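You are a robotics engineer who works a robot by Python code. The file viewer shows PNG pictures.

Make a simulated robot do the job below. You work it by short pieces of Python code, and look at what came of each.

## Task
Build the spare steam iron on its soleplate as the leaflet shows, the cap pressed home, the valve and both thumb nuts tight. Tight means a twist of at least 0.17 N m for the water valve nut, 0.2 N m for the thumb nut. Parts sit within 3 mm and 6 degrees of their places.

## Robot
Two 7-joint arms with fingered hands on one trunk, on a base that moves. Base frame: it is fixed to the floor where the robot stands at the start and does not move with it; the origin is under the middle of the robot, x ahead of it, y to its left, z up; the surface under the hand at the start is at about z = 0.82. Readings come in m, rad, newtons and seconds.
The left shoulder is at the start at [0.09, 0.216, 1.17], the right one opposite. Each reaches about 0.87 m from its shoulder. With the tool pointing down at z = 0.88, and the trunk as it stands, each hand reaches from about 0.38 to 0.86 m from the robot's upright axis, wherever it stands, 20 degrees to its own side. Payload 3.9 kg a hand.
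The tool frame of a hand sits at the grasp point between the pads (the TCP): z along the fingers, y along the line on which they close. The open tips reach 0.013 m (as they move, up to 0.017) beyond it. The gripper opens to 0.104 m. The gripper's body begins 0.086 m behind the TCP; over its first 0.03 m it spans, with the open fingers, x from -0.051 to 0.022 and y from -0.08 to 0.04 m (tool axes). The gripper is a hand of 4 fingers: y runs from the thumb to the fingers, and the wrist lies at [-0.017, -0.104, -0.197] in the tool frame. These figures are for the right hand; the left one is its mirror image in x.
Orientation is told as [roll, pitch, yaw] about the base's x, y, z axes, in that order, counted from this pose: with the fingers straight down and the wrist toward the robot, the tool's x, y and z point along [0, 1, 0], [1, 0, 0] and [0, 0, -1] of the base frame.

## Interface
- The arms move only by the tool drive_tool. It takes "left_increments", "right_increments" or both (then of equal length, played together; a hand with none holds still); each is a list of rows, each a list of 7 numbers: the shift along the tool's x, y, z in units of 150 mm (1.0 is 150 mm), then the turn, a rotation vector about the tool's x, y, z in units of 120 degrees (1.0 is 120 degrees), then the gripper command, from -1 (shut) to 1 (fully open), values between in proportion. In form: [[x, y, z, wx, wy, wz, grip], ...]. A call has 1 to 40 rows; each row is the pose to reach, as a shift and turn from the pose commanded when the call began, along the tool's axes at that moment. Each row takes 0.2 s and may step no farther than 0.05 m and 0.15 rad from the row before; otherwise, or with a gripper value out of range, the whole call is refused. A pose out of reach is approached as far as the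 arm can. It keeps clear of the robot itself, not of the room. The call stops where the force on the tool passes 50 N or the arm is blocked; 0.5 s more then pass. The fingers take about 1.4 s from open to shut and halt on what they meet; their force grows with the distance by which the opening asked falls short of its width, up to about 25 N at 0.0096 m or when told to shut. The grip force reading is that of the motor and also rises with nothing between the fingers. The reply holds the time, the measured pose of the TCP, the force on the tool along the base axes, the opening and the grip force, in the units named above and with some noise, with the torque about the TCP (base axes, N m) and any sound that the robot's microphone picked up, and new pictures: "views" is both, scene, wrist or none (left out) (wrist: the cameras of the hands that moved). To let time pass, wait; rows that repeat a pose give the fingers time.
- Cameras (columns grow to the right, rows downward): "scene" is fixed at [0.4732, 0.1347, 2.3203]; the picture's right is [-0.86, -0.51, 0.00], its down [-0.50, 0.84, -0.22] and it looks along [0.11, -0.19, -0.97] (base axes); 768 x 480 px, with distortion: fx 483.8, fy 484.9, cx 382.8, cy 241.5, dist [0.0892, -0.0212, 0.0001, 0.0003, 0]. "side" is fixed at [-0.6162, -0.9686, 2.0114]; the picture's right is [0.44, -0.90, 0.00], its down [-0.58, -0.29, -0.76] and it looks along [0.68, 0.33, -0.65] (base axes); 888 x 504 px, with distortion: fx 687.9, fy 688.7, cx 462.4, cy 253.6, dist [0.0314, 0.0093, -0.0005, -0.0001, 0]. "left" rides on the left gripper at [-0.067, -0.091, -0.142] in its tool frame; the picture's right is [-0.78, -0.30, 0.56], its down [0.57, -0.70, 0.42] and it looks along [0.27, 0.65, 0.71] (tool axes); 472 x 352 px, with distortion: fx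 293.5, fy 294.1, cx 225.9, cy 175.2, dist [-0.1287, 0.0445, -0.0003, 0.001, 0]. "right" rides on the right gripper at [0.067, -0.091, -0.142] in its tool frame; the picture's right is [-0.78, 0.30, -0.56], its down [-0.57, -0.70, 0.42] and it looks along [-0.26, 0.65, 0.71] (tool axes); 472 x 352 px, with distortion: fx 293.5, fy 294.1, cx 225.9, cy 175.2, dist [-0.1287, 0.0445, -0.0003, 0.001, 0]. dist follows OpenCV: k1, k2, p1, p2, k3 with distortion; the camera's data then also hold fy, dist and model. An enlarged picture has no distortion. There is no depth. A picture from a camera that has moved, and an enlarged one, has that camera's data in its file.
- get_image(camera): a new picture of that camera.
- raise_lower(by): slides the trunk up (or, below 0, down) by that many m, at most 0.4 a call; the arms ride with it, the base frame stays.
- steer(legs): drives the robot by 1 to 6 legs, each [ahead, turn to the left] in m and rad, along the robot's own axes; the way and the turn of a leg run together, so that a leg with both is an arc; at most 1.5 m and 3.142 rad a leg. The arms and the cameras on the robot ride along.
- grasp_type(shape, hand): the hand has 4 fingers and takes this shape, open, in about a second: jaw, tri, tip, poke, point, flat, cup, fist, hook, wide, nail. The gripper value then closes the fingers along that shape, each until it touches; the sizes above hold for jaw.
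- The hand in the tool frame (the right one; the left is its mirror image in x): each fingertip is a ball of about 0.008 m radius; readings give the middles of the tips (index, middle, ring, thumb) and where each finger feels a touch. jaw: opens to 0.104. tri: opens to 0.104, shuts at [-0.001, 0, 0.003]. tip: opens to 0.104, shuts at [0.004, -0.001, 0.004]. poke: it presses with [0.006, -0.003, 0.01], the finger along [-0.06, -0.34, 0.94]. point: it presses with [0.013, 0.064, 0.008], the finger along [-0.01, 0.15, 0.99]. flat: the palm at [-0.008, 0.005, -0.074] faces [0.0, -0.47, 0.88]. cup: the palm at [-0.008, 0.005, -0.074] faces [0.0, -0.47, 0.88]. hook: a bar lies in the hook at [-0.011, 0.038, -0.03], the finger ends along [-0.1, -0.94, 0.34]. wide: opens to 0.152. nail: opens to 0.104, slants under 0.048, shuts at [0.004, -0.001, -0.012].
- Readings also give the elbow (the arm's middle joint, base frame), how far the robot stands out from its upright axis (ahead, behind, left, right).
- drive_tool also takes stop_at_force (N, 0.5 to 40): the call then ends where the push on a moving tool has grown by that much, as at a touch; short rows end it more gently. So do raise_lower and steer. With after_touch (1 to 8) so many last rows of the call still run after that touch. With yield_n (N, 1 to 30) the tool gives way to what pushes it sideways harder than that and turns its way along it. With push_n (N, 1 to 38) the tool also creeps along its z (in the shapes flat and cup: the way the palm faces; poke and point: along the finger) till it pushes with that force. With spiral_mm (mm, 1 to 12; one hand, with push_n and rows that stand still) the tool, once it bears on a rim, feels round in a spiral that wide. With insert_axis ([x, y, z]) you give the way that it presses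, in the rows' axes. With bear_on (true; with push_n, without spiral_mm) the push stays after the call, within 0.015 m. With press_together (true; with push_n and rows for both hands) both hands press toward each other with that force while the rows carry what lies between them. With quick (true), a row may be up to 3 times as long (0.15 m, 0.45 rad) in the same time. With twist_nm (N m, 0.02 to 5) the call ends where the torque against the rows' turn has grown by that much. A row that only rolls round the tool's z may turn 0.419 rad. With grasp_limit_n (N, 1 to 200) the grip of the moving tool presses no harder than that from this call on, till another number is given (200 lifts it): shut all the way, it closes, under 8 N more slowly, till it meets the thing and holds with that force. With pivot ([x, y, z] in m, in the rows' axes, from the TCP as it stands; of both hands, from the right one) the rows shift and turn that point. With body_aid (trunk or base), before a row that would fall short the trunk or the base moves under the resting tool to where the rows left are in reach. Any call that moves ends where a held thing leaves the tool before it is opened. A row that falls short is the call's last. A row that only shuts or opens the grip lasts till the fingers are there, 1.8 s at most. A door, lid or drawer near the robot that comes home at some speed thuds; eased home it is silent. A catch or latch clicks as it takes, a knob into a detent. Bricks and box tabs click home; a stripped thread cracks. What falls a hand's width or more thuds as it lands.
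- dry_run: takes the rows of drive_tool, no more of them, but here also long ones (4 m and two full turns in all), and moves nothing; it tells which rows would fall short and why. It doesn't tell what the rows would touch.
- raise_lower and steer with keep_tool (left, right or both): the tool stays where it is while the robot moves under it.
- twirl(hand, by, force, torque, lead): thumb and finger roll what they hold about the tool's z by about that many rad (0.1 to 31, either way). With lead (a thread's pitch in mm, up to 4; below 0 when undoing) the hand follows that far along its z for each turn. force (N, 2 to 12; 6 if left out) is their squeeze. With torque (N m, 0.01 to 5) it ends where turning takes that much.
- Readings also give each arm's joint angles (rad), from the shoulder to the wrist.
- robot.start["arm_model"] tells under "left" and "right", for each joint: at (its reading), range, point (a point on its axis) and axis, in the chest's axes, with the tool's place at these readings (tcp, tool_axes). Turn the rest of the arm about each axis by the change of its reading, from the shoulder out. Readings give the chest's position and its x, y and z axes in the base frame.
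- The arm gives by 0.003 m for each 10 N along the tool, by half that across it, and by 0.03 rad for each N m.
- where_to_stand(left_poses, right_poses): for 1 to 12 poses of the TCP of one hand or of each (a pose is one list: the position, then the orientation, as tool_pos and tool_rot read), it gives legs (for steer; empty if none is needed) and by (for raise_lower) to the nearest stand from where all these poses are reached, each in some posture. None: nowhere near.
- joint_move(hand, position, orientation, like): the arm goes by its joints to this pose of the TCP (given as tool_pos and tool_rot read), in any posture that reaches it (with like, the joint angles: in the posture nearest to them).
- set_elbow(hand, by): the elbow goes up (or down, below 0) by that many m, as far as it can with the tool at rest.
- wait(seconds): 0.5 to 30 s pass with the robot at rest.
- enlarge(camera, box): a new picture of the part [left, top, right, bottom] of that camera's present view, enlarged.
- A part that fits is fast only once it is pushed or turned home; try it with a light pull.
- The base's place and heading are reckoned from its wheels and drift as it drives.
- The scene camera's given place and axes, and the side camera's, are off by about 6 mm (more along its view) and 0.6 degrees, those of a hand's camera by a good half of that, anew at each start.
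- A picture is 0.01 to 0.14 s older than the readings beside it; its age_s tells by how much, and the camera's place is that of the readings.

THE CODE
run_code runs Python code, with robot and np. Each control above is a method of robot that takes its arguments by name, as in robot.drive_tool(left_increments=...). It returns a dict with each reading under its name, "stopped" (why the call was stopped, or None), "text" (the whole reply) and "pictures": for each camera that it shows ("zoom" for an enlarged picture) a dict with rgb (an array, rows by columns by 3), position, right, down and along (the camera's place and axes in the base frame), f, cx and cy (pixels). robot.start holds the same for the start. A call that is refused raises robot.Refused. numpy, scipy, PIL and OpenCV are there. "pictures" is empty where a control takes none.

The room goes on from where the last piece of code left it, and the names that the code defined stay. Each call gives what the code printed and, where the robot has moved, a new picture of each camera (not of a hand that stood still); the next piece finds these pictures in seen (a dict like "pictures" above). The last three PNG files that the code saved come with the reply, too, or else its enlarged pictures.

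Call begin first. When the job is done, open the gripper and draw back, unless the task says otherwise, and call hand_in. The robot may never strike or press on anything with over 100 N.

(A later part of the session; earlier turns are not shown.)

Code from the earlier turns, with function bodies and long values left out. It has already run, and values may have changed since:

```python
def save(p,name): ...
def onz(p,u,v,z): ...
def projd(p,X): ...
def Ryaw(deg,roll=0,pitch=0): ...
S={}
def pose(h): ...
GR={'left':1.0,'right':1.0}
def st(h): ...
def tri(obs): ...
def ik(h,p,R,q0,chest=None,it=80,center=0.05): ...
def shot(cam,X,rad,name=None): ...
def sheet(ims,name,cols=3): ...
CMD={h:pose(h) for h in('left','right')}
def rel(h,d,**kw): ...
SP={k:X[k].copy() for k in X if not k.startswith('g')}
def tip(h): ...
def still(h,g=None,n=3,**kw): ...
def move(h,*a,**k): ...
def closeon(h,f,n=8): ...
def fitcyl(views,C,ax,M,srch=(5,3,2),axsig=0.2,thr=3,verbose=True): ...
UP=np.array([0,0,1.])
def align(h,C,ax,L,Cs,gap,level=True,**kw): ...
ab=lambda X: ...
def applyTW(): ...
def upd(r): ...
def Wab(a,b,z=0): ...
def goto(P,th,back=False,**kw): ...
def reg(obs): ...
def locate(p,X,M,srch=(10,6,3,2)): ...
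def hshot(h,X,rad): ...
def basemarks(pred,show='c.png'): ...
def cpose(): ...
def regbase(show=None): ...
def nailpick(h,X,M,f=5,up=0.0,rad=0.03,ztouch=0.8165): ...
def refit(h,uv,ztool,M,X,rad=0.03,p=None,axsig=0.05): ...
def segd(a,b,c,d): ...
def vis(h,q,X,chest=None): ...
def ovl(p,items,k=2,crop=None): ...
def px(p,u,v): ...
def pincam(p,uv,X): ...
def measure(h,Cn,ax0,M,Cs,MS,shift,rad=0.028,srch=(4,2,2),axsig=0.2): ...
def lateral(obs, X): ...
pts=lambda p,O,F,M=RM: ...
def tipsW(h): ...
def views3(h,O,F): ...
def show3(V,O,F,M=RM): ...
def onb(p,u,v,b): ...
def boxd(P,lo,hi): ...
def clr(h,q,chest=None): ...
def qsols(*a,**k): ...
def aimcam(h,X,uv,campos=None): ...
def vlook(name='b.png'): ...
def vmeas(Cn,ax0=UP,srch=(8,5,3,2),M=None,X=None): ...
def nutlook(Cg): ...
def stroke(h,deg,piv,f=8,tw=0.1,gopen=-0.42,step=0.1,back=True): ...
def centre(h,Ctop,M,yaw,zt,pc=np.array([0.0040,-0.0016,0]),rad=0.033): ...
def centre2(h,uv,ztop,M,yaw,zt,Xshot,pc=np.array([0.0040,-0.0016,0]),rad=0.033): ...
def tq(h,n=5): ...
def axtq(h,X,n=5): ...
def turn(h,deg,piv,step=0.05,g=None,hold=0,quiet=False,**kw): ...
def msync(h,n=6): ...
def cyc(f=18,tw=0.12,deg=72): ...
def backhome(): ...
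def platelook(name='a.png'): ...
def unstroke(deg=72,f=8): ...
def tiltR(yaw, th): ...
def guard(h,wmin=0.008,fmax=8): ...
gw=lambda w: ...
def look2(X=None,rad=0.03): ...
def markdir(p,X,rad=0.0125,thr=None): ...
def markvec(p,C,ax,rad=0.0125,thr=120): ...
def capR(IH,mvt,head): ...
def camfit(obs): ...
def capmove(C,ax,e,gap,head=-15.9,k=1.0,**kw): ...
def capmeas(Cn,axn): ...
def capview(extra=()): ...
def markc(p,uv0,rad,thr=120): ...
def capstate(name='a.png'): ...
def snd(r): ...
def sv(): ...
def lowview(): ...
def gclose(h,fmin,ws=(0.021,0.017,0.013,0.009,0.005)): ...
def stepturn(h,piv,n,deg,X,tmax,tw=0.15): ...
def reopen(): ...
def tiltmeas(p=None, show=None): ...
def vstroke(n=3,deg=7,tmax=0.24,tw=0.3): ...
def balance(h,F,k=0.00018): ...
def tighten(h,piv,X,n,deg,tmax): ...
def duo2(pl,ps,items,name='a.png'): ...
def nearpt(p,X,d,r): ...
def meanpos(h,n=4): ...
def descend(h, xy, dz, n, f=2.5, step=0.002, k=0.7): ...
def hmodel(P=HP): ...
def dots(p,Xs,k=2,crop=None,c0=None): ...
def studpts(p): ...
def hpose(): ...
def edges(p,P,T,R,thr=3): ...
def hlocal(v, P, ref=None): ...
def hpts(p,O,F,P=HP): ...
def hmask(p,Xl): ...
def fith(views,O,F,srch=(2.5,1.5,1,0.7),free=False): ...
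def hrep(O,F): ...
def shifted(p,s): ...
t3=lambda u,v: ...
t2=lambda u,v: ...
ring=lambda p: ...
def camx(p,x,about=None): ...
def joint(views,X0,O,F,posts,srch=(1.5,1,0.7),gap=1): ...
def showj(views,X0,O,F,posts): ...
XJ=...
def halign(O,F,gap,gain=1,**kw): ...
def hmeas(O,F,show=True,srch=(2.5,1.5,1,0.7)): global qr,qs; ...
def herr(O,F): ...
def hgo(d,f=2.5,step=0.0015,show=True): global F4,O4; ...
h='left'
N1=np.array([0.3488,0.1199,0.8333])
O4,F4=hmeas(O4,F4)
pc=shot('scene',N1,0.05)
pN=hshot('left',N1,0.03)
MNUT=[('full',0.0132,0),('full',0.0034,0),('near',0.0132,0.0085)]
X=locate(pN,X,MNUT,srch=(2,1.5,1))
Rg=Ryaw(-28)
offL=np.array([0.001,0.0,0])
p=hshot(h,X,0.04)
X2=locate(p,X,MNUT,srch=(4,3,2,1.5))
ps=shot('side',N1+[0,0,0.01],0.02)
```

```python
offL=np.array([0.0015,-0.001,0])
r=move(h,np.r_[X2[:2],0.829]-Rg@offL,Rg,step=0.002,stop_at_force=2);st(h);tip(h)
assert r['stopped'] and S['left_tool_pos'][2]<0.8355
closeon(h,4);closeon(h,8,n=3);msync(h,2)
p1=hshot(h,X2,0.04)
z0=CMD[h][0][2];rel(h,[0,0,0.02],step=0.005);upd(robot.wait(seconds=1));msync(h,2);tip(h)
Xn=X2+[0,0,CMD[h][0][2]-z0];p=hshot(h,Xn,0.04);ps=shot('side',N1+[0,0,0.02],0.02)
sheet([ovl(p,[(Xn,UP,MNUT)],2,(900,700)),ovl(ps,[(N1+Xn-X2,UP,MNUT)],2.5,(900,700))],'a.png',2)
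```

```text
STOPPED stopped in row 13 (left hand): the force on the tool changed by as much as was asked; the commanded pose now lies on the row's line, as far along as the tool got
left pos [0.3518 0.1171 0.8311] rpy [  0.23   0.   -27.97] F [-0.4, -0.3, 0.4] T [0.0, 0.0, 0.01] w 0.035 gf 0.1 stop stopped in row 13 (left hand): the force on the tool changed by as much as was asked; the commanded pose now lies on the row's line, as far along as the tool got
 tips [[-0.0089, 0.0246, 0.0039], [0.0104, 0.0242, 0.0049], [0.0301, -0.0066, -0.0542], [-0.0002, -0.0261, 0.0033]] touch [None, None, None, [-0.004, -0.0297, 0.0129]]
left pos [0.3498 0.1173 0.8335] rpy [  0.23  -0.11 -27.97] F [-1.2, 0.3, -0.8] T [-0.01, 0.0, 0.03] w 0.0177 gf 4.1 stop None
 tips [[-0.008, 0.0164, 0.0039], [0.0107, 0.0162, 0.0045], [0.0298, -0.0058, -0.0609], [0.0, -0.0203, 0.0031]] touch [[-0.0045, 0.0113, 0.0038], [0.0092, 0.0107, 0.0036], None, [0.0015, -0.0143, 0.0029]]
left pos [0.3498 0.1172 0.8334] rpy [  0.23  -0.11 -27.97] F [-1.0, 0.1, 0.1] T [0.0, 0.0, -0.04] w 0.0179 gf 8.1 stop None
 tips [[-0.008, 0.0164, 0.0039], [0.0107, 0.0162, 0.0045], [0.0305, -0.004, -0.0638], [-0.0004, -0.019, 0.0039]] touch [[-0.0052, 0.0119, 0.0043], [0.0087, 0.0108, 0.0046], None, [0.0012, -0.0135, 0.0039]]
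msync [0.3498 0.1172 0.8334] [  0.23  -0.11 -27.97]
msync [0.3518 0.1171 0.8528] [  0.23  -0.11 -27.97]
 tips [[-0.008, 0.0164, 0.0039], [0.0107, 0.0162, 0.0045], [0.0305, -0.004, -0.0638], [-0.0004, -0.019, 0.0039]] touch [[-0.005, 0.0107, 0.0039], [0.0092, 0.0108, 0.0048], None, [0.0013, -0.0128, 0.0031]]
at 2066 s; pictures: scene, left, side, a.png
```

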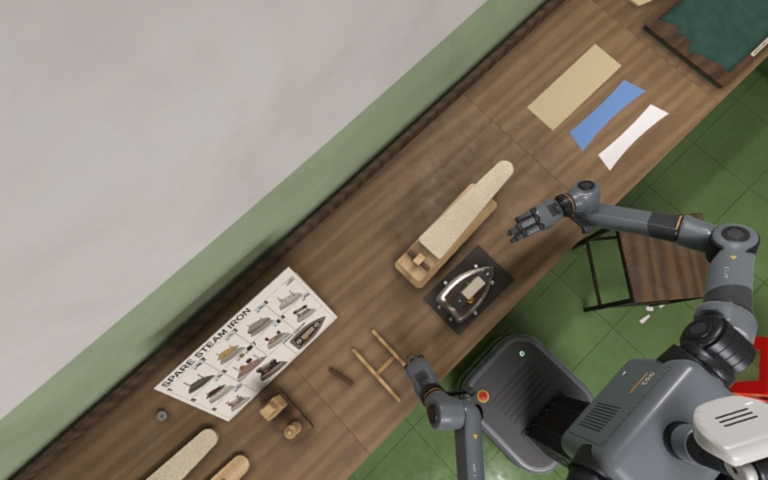

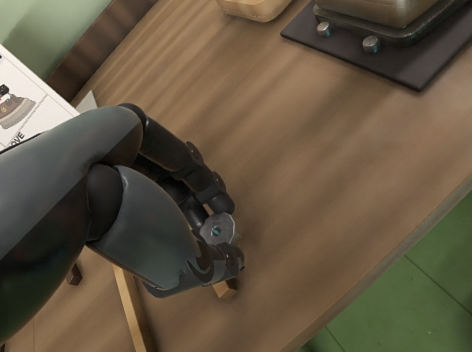

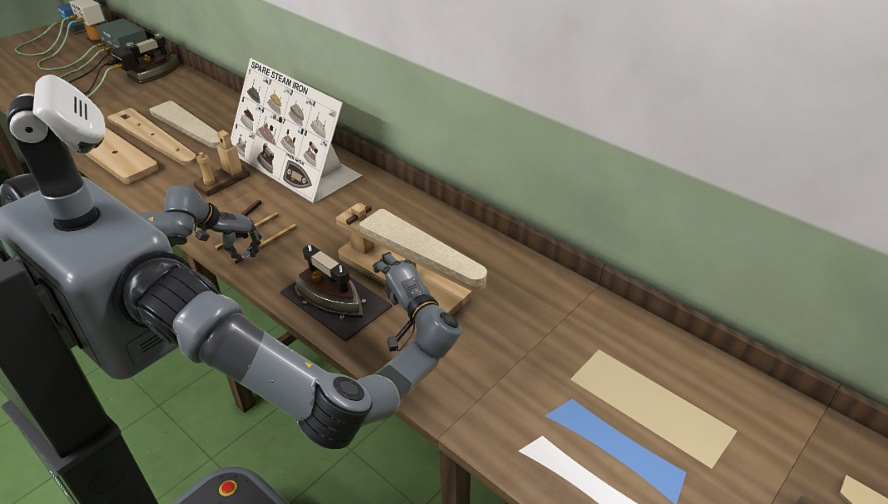

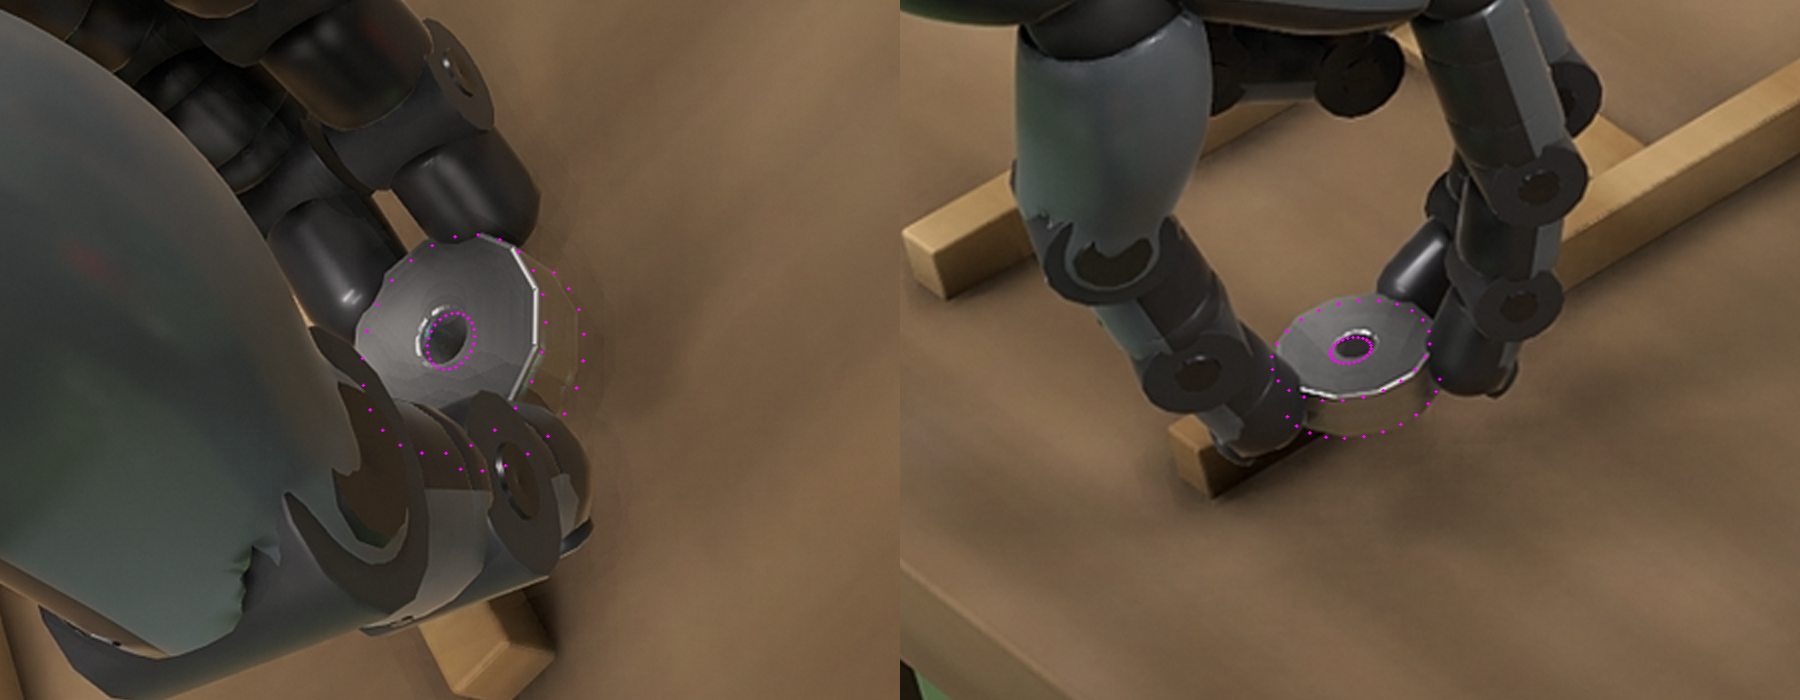

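```python
qs=shifted(ps,XJ[1][:3]);C,ax=fitcyl([p],Xn,UP,MNUT,srch=(2,1.5,1));C,ax=fitcyl([qs],N1+Xn-X2,UP,MNUT,srch=(2,1.5,1))
inh=CMD[h][1].T@(locate(p,Xn,MNUT,srch=(2,1.5,1))-CMD[h][0]);print(inh*1000)
Rp=Ryaw(-20)
move(h,np.r_[SP['R'][:2],0.995]-Rp@np.r_[inh[:2],0],Rp,via=[(np.r_[CMD[h][0][:2],1.0],Rg)],step=0.025,check=True);msync(h,2);tip(h)
print(S['left_joint angles'])
q=np.array(S['left_joint angles'])
for sgn in(1,-1):
    qq=q.copy()
    for d in range(0,181,20):
        yaw=-20+sgn*d;qq,e,m=ik(h,np.r_[SP['R'][:2],0.96],Ryaw(yaw),qq);print(yaw,qq.round(2),round(e,3),round(m,2),min(clr(h,qq).values()))
        if e>0.002:break
Cn=CMD[h][0]+CMD[h][1]@inh
def nviews(X,rad=0.03):
    return hshot('left',X,rad+0.005),camx(shot('side',X,0.03),XJ[1]),camx(hshot('right',X,rad),XJ[2])
MSTN=[('full',0.002,0),('sil',0.00285,0.003,0.013)]
def nshow(vs,items,name='a.png'):
    sheet([ovl(vs[0],items,2,(630,700)),ovl(vs[1],items,3,(630,700)),ovl(vs[2],items,2,(630,700))],name,3)
vs=nviews((Cn+SP['R'])/2-[0,0,0.008]);nshow(vs,[(Cn,UP,MNUT),(SP['R'],UP,MSTN)])
```

```text
fit C [0.3521 0.118  0.854 ] tilt xy deg [ 0.9 -0.6] med res px 0.23
fit C [0.3468 0.1162 0.8566] tilt xy deg [ 0.2 -2.6] med res px 0.39
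[1.5202 0.7479 0.1076]
msync [ 0.3519 -0.0955  0.9949] [  0.11  -0.06 -20.35]
 tips [[-0.008, 0.0164, 0.0039], [0.0107, 0.0162, 0.0045], [0.0305, -0.004, -0.0638], [-0.0004, -0.019, 0.0039]] touch [[-0.0049, 0.0103, 0.0037], [0.0089, 0.0111, 0.0049], None, [0.0015, -0.0126, 0.003]]
[0.351, 0.216, -0.677, 2.161, -0.026, -1.777, 0.712]
-20 [ 0.5   0.57 -0.88  2.18  0.21 -1.62  1.07] 0.0 0.33 0.122
0 [ 0.41  0.28 -0.82  2.05 -0.11 -1.85  1.15] 0.0 0.16 0.122
20 [ 0.27 -0.13 -0.67  1.84 -0.6  -1.91  1.11] 0.0 0.1 0.117
40 [ 0.3  -0.28 -0.59  1.67 -0.78 -2.01  1.33] 0.0 0.0 0.114
60 [ 0.36 -0.4  -0.43  1.49 -0.96 -2.01  1.55] 0.037 0.0 0.099
-20 [ 0.5   0.57 -0.88  2.18  0.21 -1.62  1.07] 0.0 0.33 0.122
-40 [ 0.69  0.89 -1.02  2.24  0.53 -1.27  0.96] 0.0 0.27 0.122
-60 [ 0.75  0.99 -1.01  2.22  0.8  -1.04  0.58] 0.0 0.29 0.123
-80 [ 0.79  1.   -0.96  2.15  1.15 -0.98  0.08] 0.0 0.36 0.123
-100 [ 0.82  0.94 -0.9   2.02  1.48 -1.08 -0.42] 0.0 0.49 0.123
-120 [ 0.89  0.85 -0.88  1.87  1.7  -1.25 -0.83] 0.0 0.65 0.115
-140 [ 1.    0.77 -0.94  1.71  1.85 -1.43 -1.18] 0.0 0.57 0.105
-160 [ 1.12  0.69 -1.03  1.56  1.94 -1.6  -1.49] 0.0 0.41 0.1
-180 [ 1.24  0.61 -1.14  1.45  1.99 -1.74 -1.79] 0.0 0.27 0.098
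-200 [ 1.34  0.54 -1.26  1.39  1.99 -1.85 -2.08] 0.0 0.16 0.099
at 2070 s; pictures: scene, left, side, a.png
```

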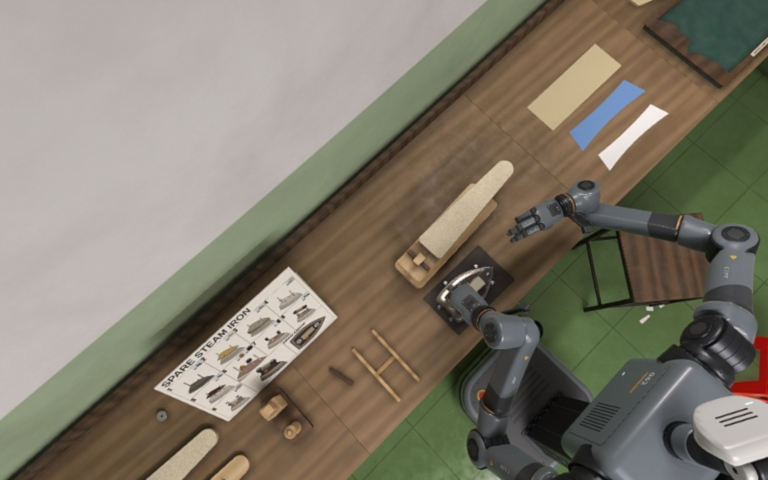

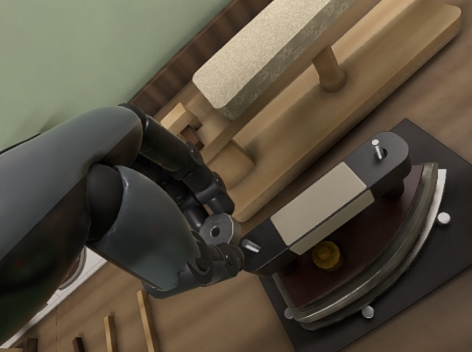

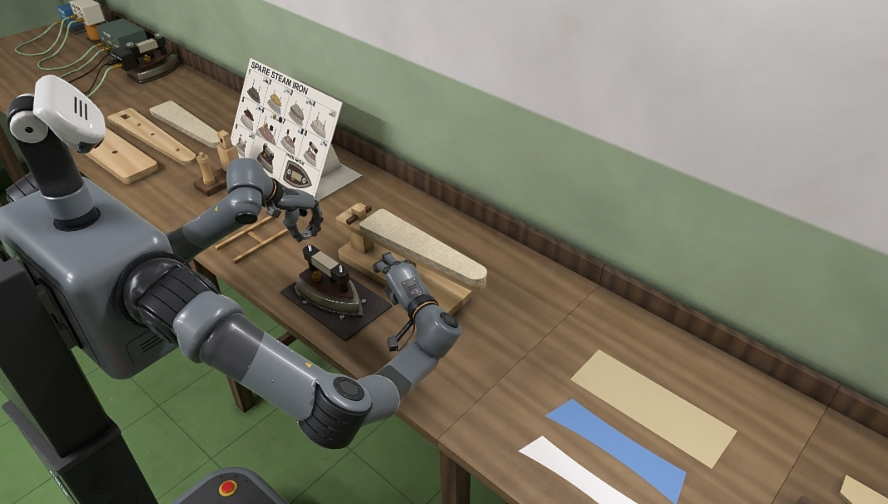

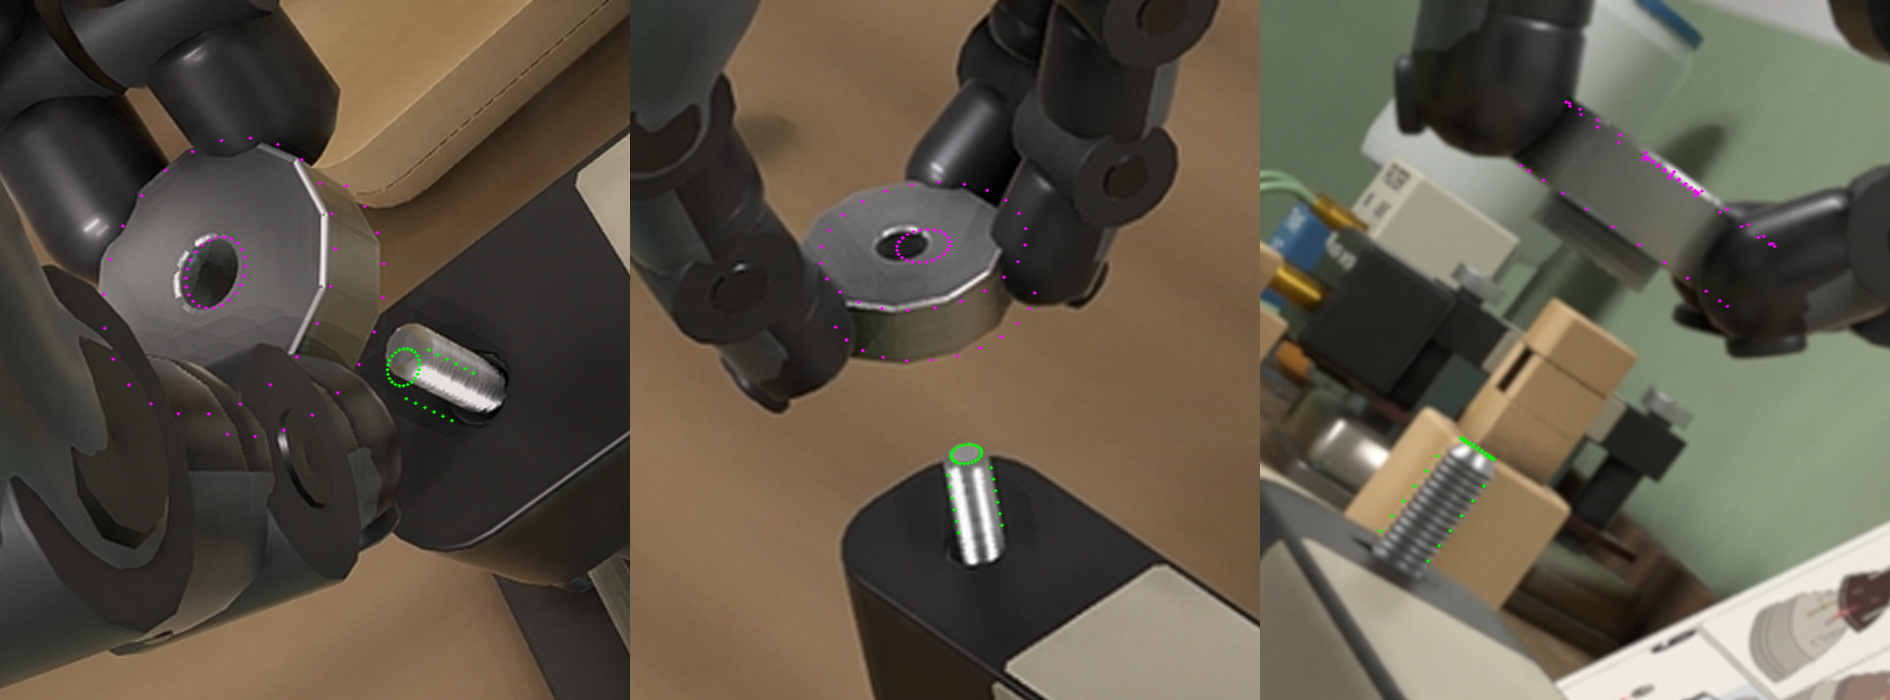

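```python
XS=SP['R'];MN2=MNUT+[('sil',0.008,0.009,0.0118),('near',0.008,0.012)]
def pins(vs,uvs,X): return [pincam(p,px(p,u-630*i,v),X) for i,(p,(u,v)) in enumerate(zip(vs,uvs))]
q3=pins(vs,[(406,348),(966,454),(1477,450)],XS)
SH=[q['position']-p['position'] for p,q in zip(vs,q3)]
Ct,res=tri([(q3[0],px(vs[0],210,272)),(q3[1],px(vs[1],903-630,244))]);print(Ct,res)
def nfit(q3,C,ax=UP,srch=(2,1.5,1),X=None):
    C,ax=fitcyl(q3,C,ax,MNUT,srch=srch);X=XS if X is None else X
    print(' bottom - stud',((C-ax*0.012-X)*1000).round(2));return C,ax
C,ax=nfit(q3,Ct);nshow(q3,[(C,ax,MN2),(XS,UP,MSTN)],'b.png')
inh=CMD[h][1].T@(C-SH[0]-CMD[h][0]);print('inh',inh*1000)
Cn=align(h,C,ax,0.012,XS,0.008);msync(h,2)
vs=nviews((Cn+XS)/2-[0,0,0.004]);q3=[shifted(p,s) for p,s in zip(vs,SH)]
C,ax=nfit(q3[1:],Cn,srch=(3,2,1.5,1));nshow(q3,[(C,ax,MN2),(XS,UP,MSTN)])
```

```text
pin shift [-0.96  1.7  -0.32]
pin shift [0.03 0.03 0.05]
pin shift [-0.1   0.07  0.16]
[ 0.3514 -0.0926  0.9957] [0.0001 0.0001]
fit C [ 0.3514 -0.0925  0.9958] tilt xy deg [-0.9 -1.5] med res px 0.39
 bottom - stud [-2.85  1.73 25.52]
inh [ 1.4139 -0.0249 -1.219 ]
msync [ 0.354  -0.096   0.9757] [ -1.78   0.52 -19.83]
fit C [ 0.3532 -0.0939  0.9774] tilt xy deg [0.8 0.4] med res px 0.27
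 bottom - stud [-1.39 -0.06  7.13]
at 2072 s; pictures: scene, left, side, b.png, a.png
```

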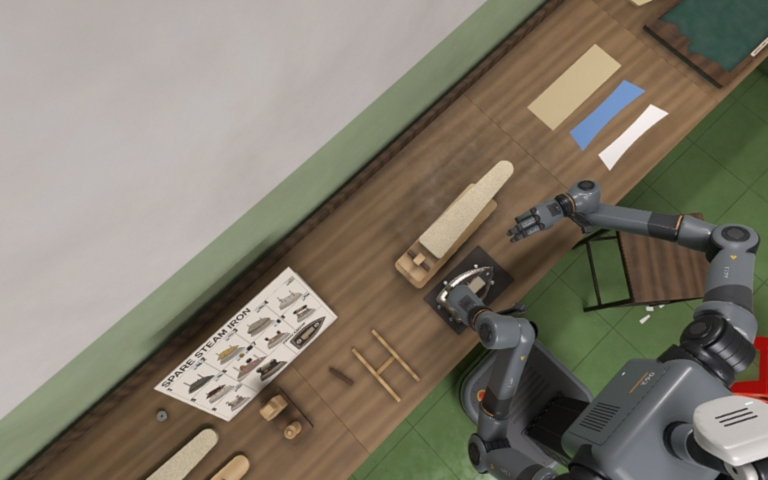

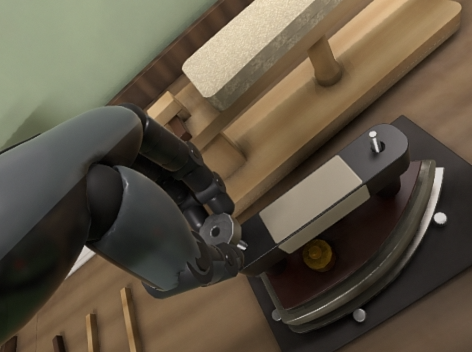

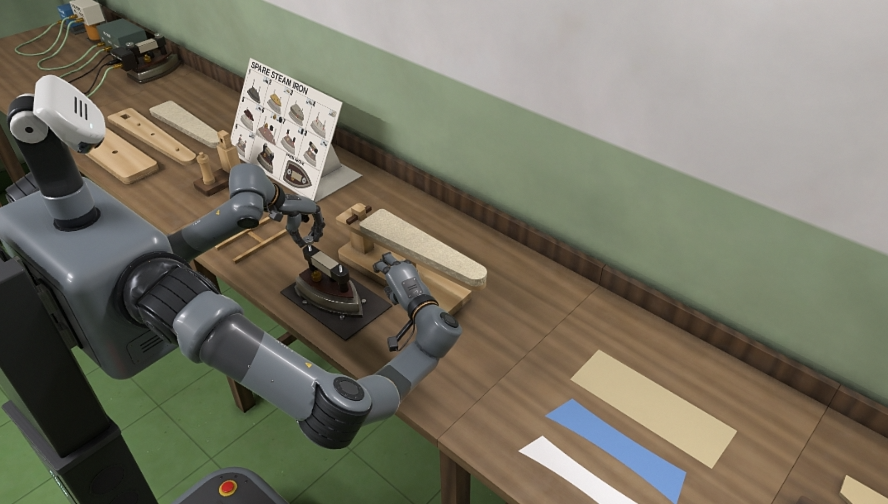

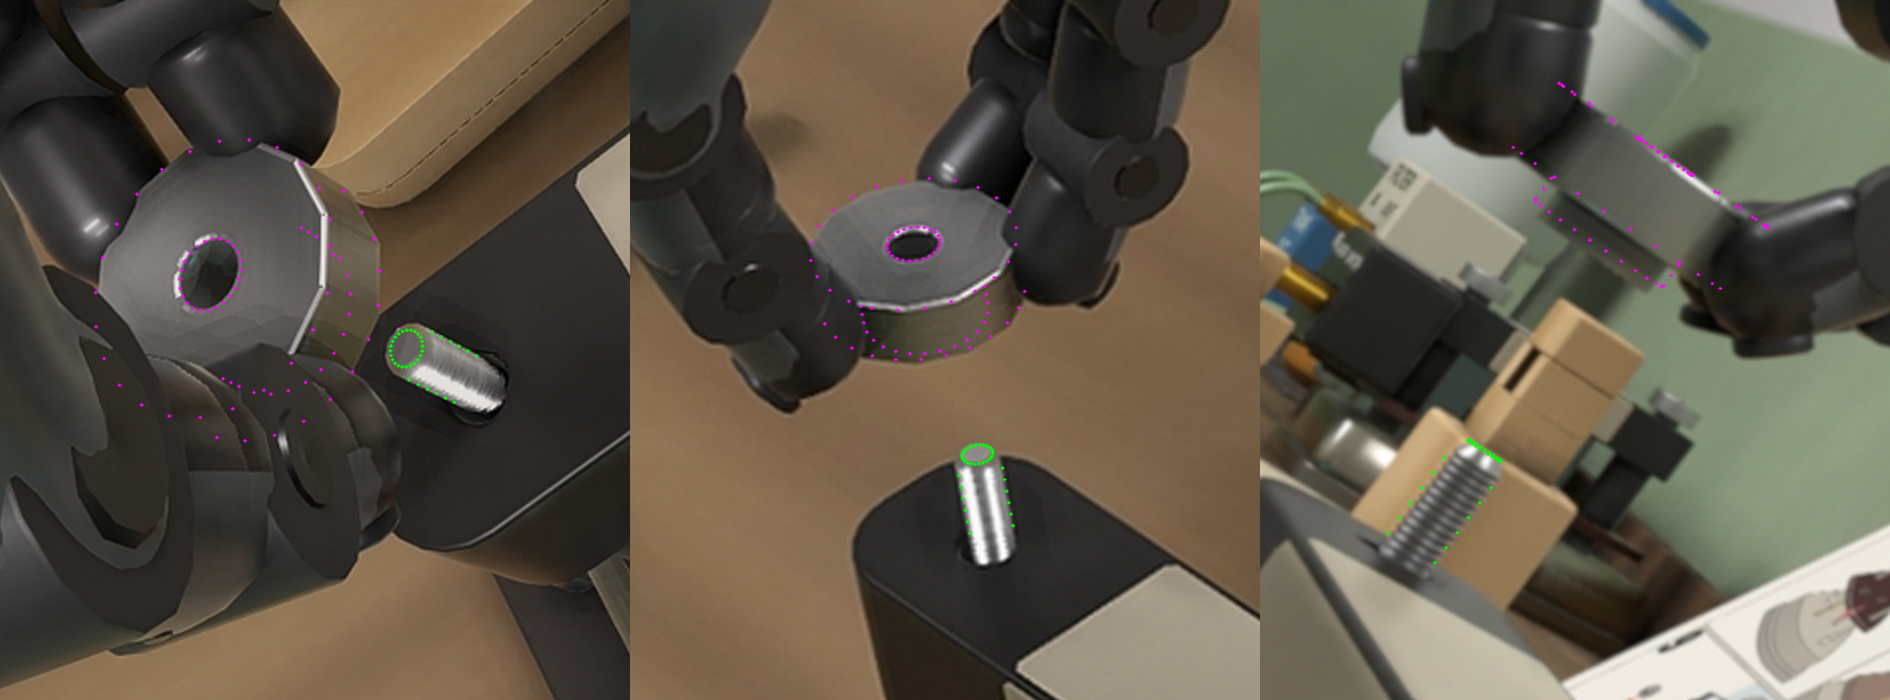

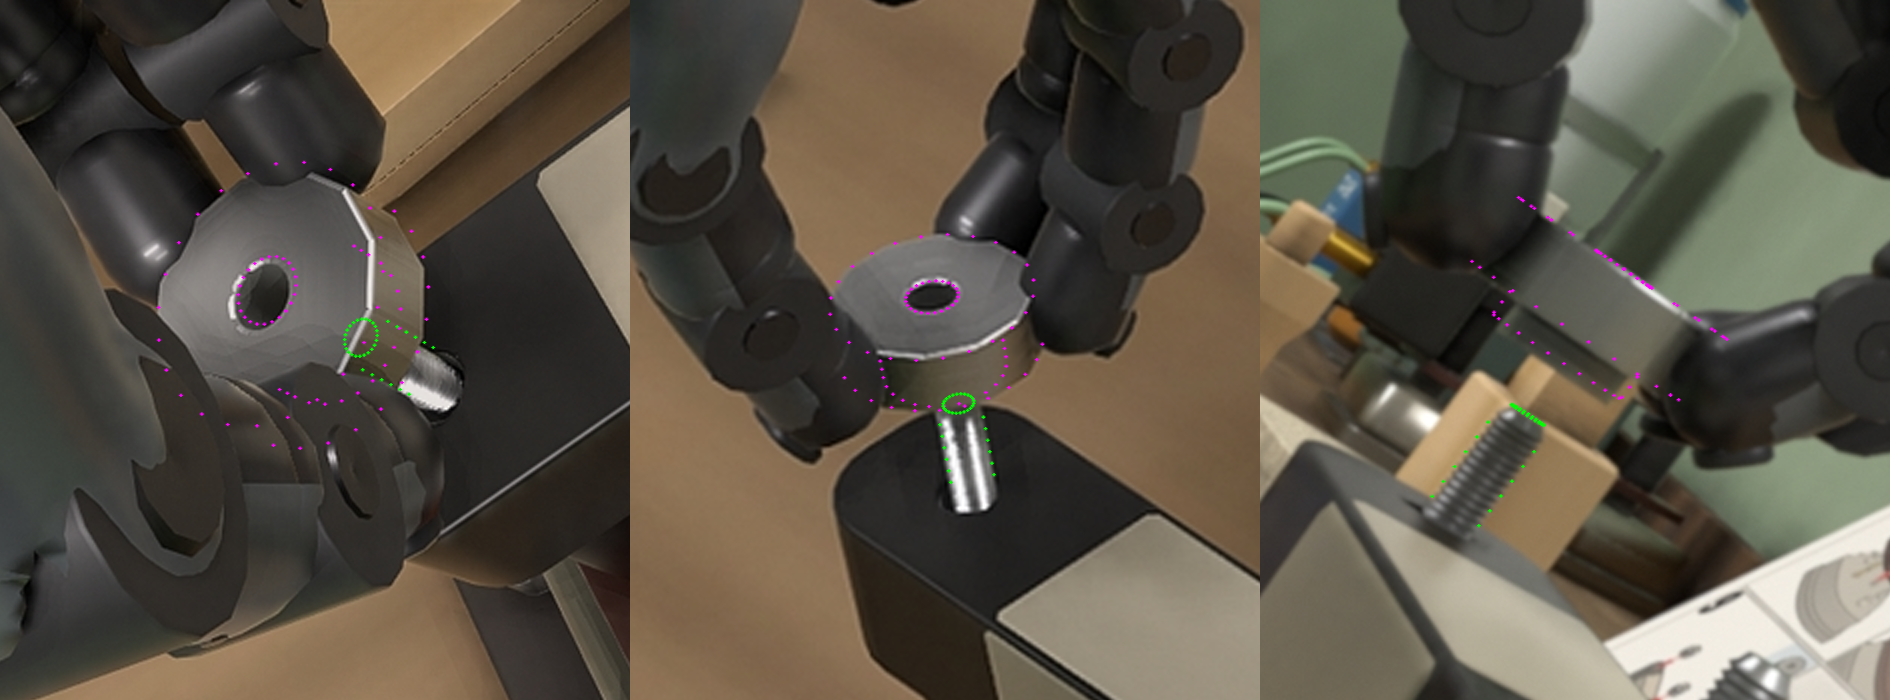

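```python
MNUT=[('full',0.0132,0),('full',0.0034,0),('near',0.0132,0.0088)];MN2=MNUT+[('sil',0.008,0.0095,0.012),('near',0.008,0.0125)]
def nmeas(Cn,ax=UP,show=True,use=(1,2)):
    global vs,q3
    vs=nviews((Cn+XS)/2-[0,0,0.004]);q3=[shifted(p,s) for p,s in zip(vs,SH)]
    C,ax=nfit([q3[i] for i in use],Cn,ax,srch=(3,2,1.5,1))
    if show:nshow(q3,[(C,ax,MN2),(XS,UP,MSTN)])
    return C,ax
for i in range(4):
    e=C-ax*0.012-XS
    if np.linalg.norm(e[:2])<0.0005 and e[2]<0.004:break
    d=np.r_[-0.7*e[:2],0.003-e[2]];rel(h,d,step=0.003);C,ax=nmeas(C+d,ax,False)
z0=pose(h)[0][2];r=rel(h,[0,0,-0.016],step=0.001,stop_at_force=1.8);st(h)
C,ax=nmeas(C+[0,0,pose(h)[0][2]-z0],ax)
```

```text
fit C [ 0.3554 -0.0934  0.9735] tilt xy deg [ 3.6 -0.4] med res px 0.46
 bottom - stud [0.18 0.59 3.31]
fit C [ 0.3554 -0.0937  0.973 ] tilt xy deg [ 3.2 -0.2] med res px 0.48
 bottom - stud [0.29 0.26 2.79]
STOPPED stopped in row 17 (left hand): the force on the tool changed by as much as was asked; the commanded pose now lies on the row's line, as far along as the tool got
left pos [ 0.3556 -0.0956  0.9598] rpy [ -1.72   0.46 -19.89] F [-0.2, 0.5, 1.5] T [0.0, -0.03, 0.02] w 0.0175 gf 8.2 stop stopped in row 17 (left hand): the force on the tool changed by as much as was asked; the commanded pose now lies on the row's line, as far along as the tool got
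fit C [ 0.3542 -0.094   0.9604] tilt xy deg [2.  2.1] med res px 0.36
 bottom - stud [-0.67 -0.51 -9.84]
at 2077 s; pictures: scene, left, side, a.png
```

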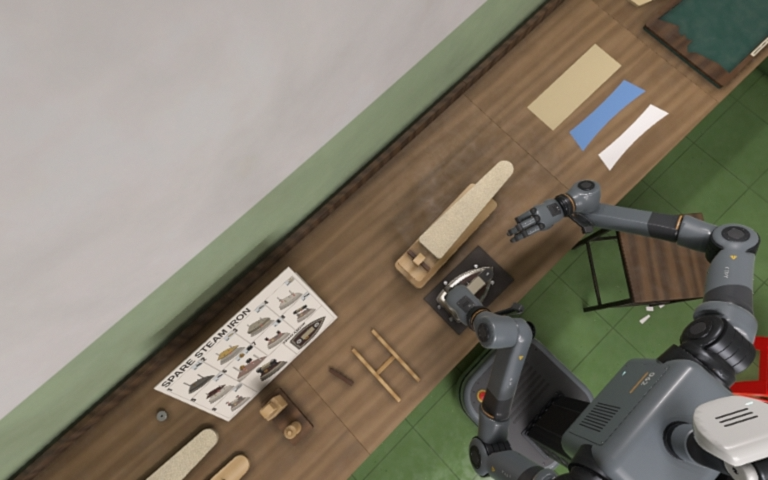

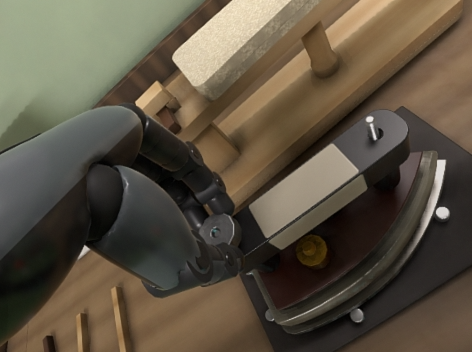

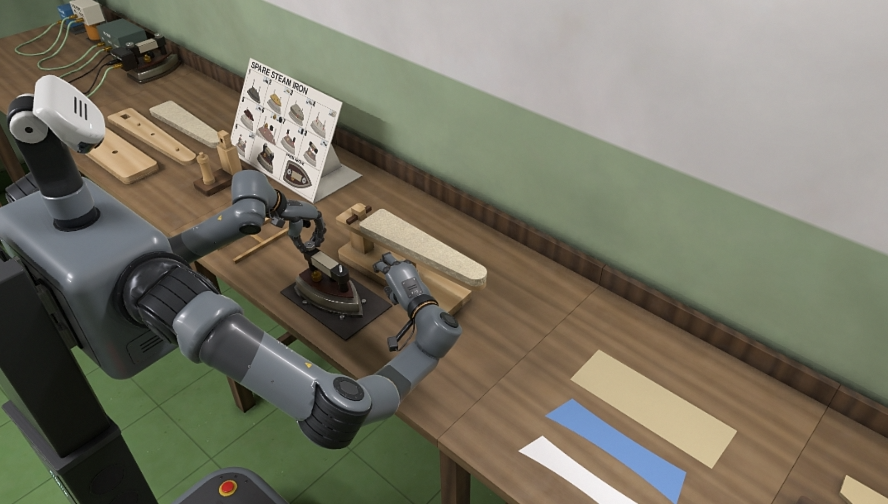

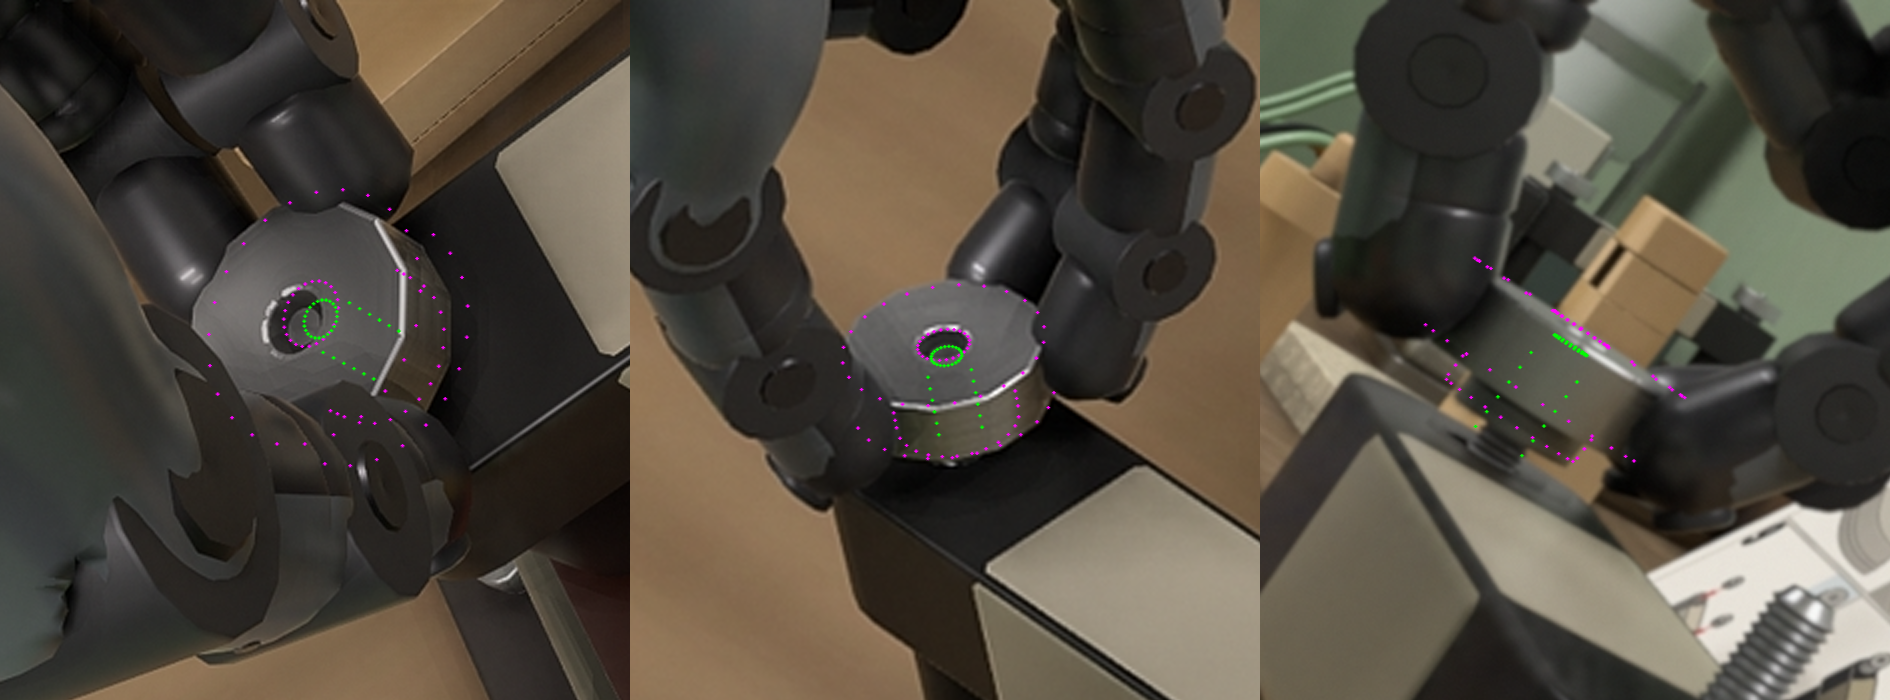

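```python
piv=[0.0014,0.0,0.0]
r=turn(h,100,piv,step=0.06,push_n=2,twist_nm=0.12);print(snd(r));tip(h)
T,F=tq(h,3);print(T,F)
C,ax=nmeas(C,UP)
```

```text
turned cw 100.4 | None | {}
left pos [ 0.3539 -0.0936  0.9575] rpy [  -1.78    0.46 -120.27] F [-0.3, -0.5, 1.6] T [0.05, -0.03, 0.01] w 0.017 gf 8.2 stop None
[]
 tips [[-0.008, 0.0162, 0.0043], [0.0107, 0.0162, 0.0045], [0.0305, -0.004, -0.0638], [0.0005, -0.0189, 0.0028]] touch [[-0.0053, 0.0107, 0.0043], [0.0103, 0.0105, 0.0041], None, [0.0024, -0.0133, 0.0036]]
[-0.0233  0.0033  0.01  ] [-0.1667 -0.1     2.5667]
fit C [ 0.354  -0.0945  0.96  ] tilt xy deg [1.  3.1] med res px 0.29
 bottom - stud [ -0.66  -1.21 -10.25]
at 2084 s; pictures: scene, left, side, a.png
```

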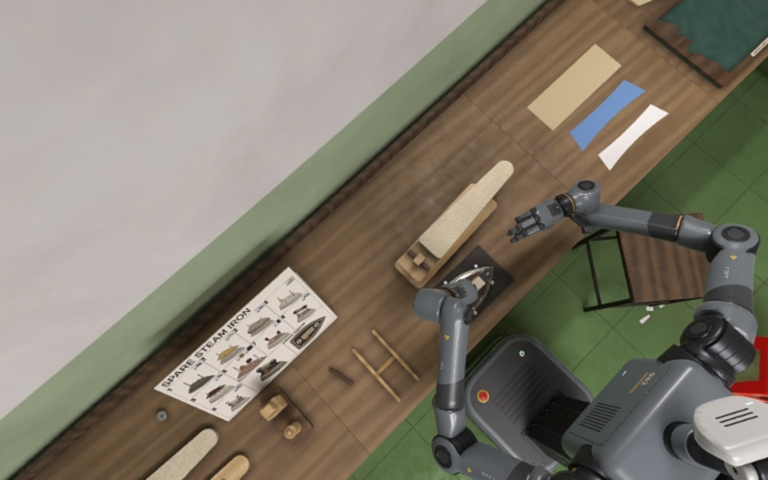

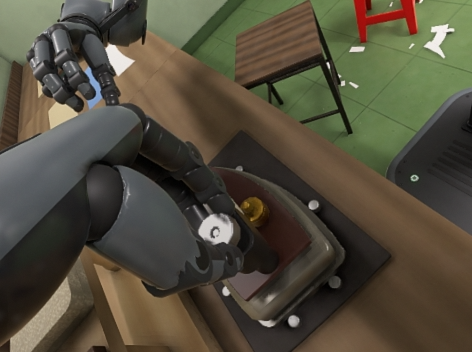

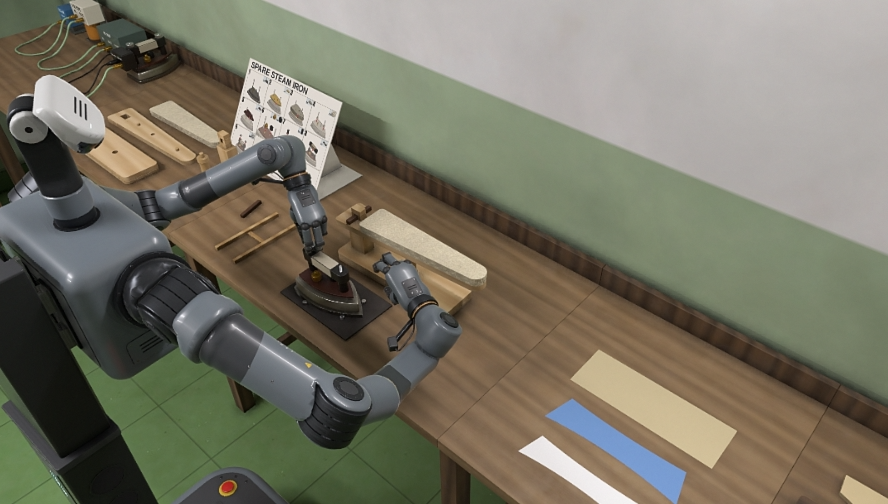

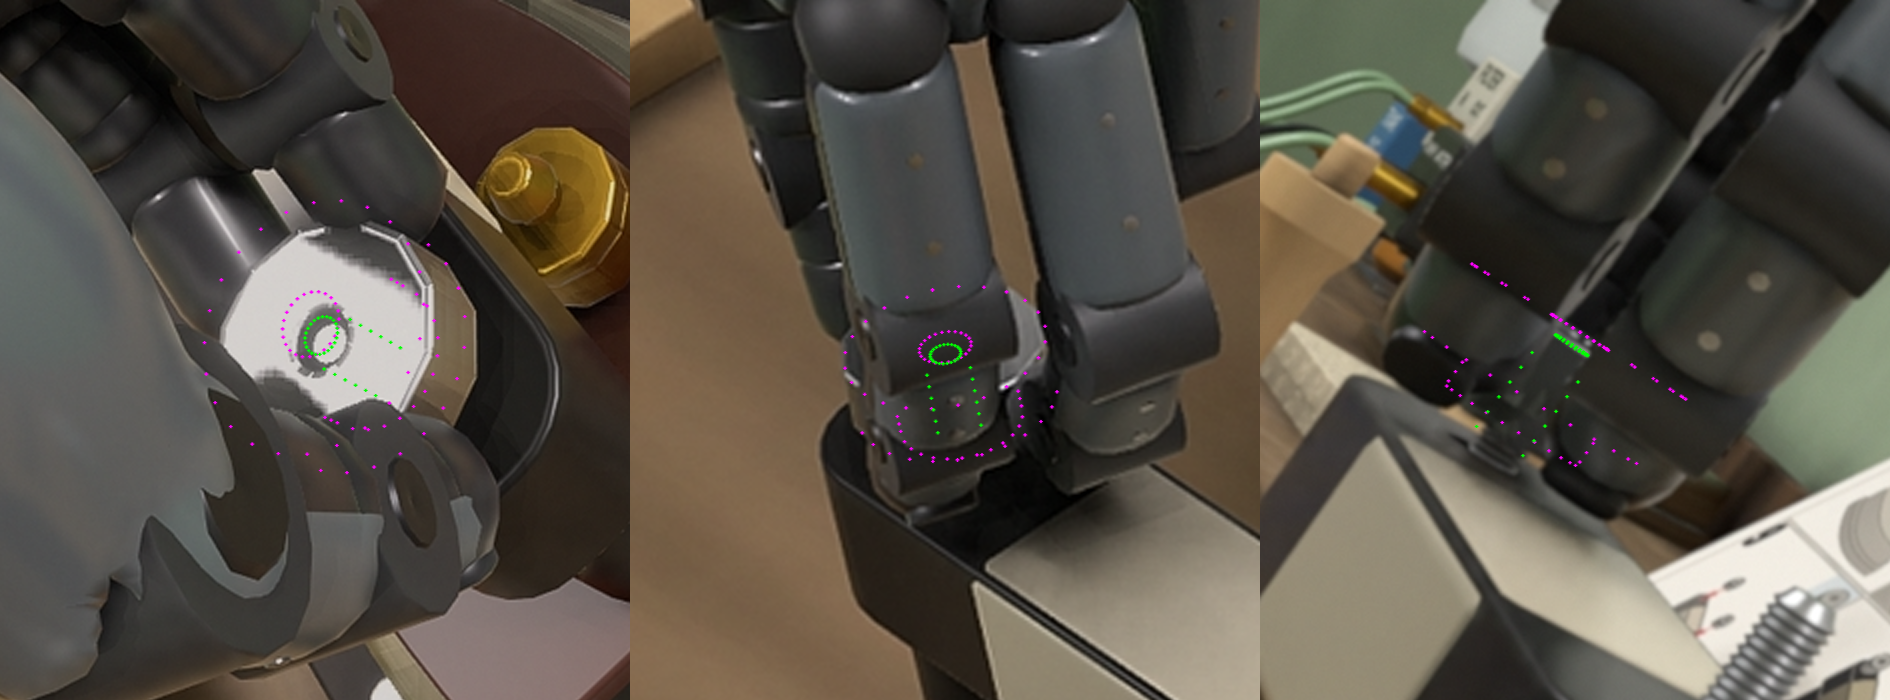

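```python
for i in range(6):
    rel(h,[0,0,0.0008]);T,F=tq(h,3);print(S['left_tool_pos'][2].round(4),F.round(1))
    if F[2]<-1.5:break
C,ax=nmeas(C,UP)
```

```text
0.9579 [0.  0.  1.3]
0.9597 [-0.1 -0.2 -1.7]
fit C [ 0.3526 -0.096   0.9602] tilt xy deg [1.3 3. ] med res px 0.26
 bottom - stud [ -2.05  -2.72 -10.04]
at 2086 s; pictures: scene, side, a.png
```

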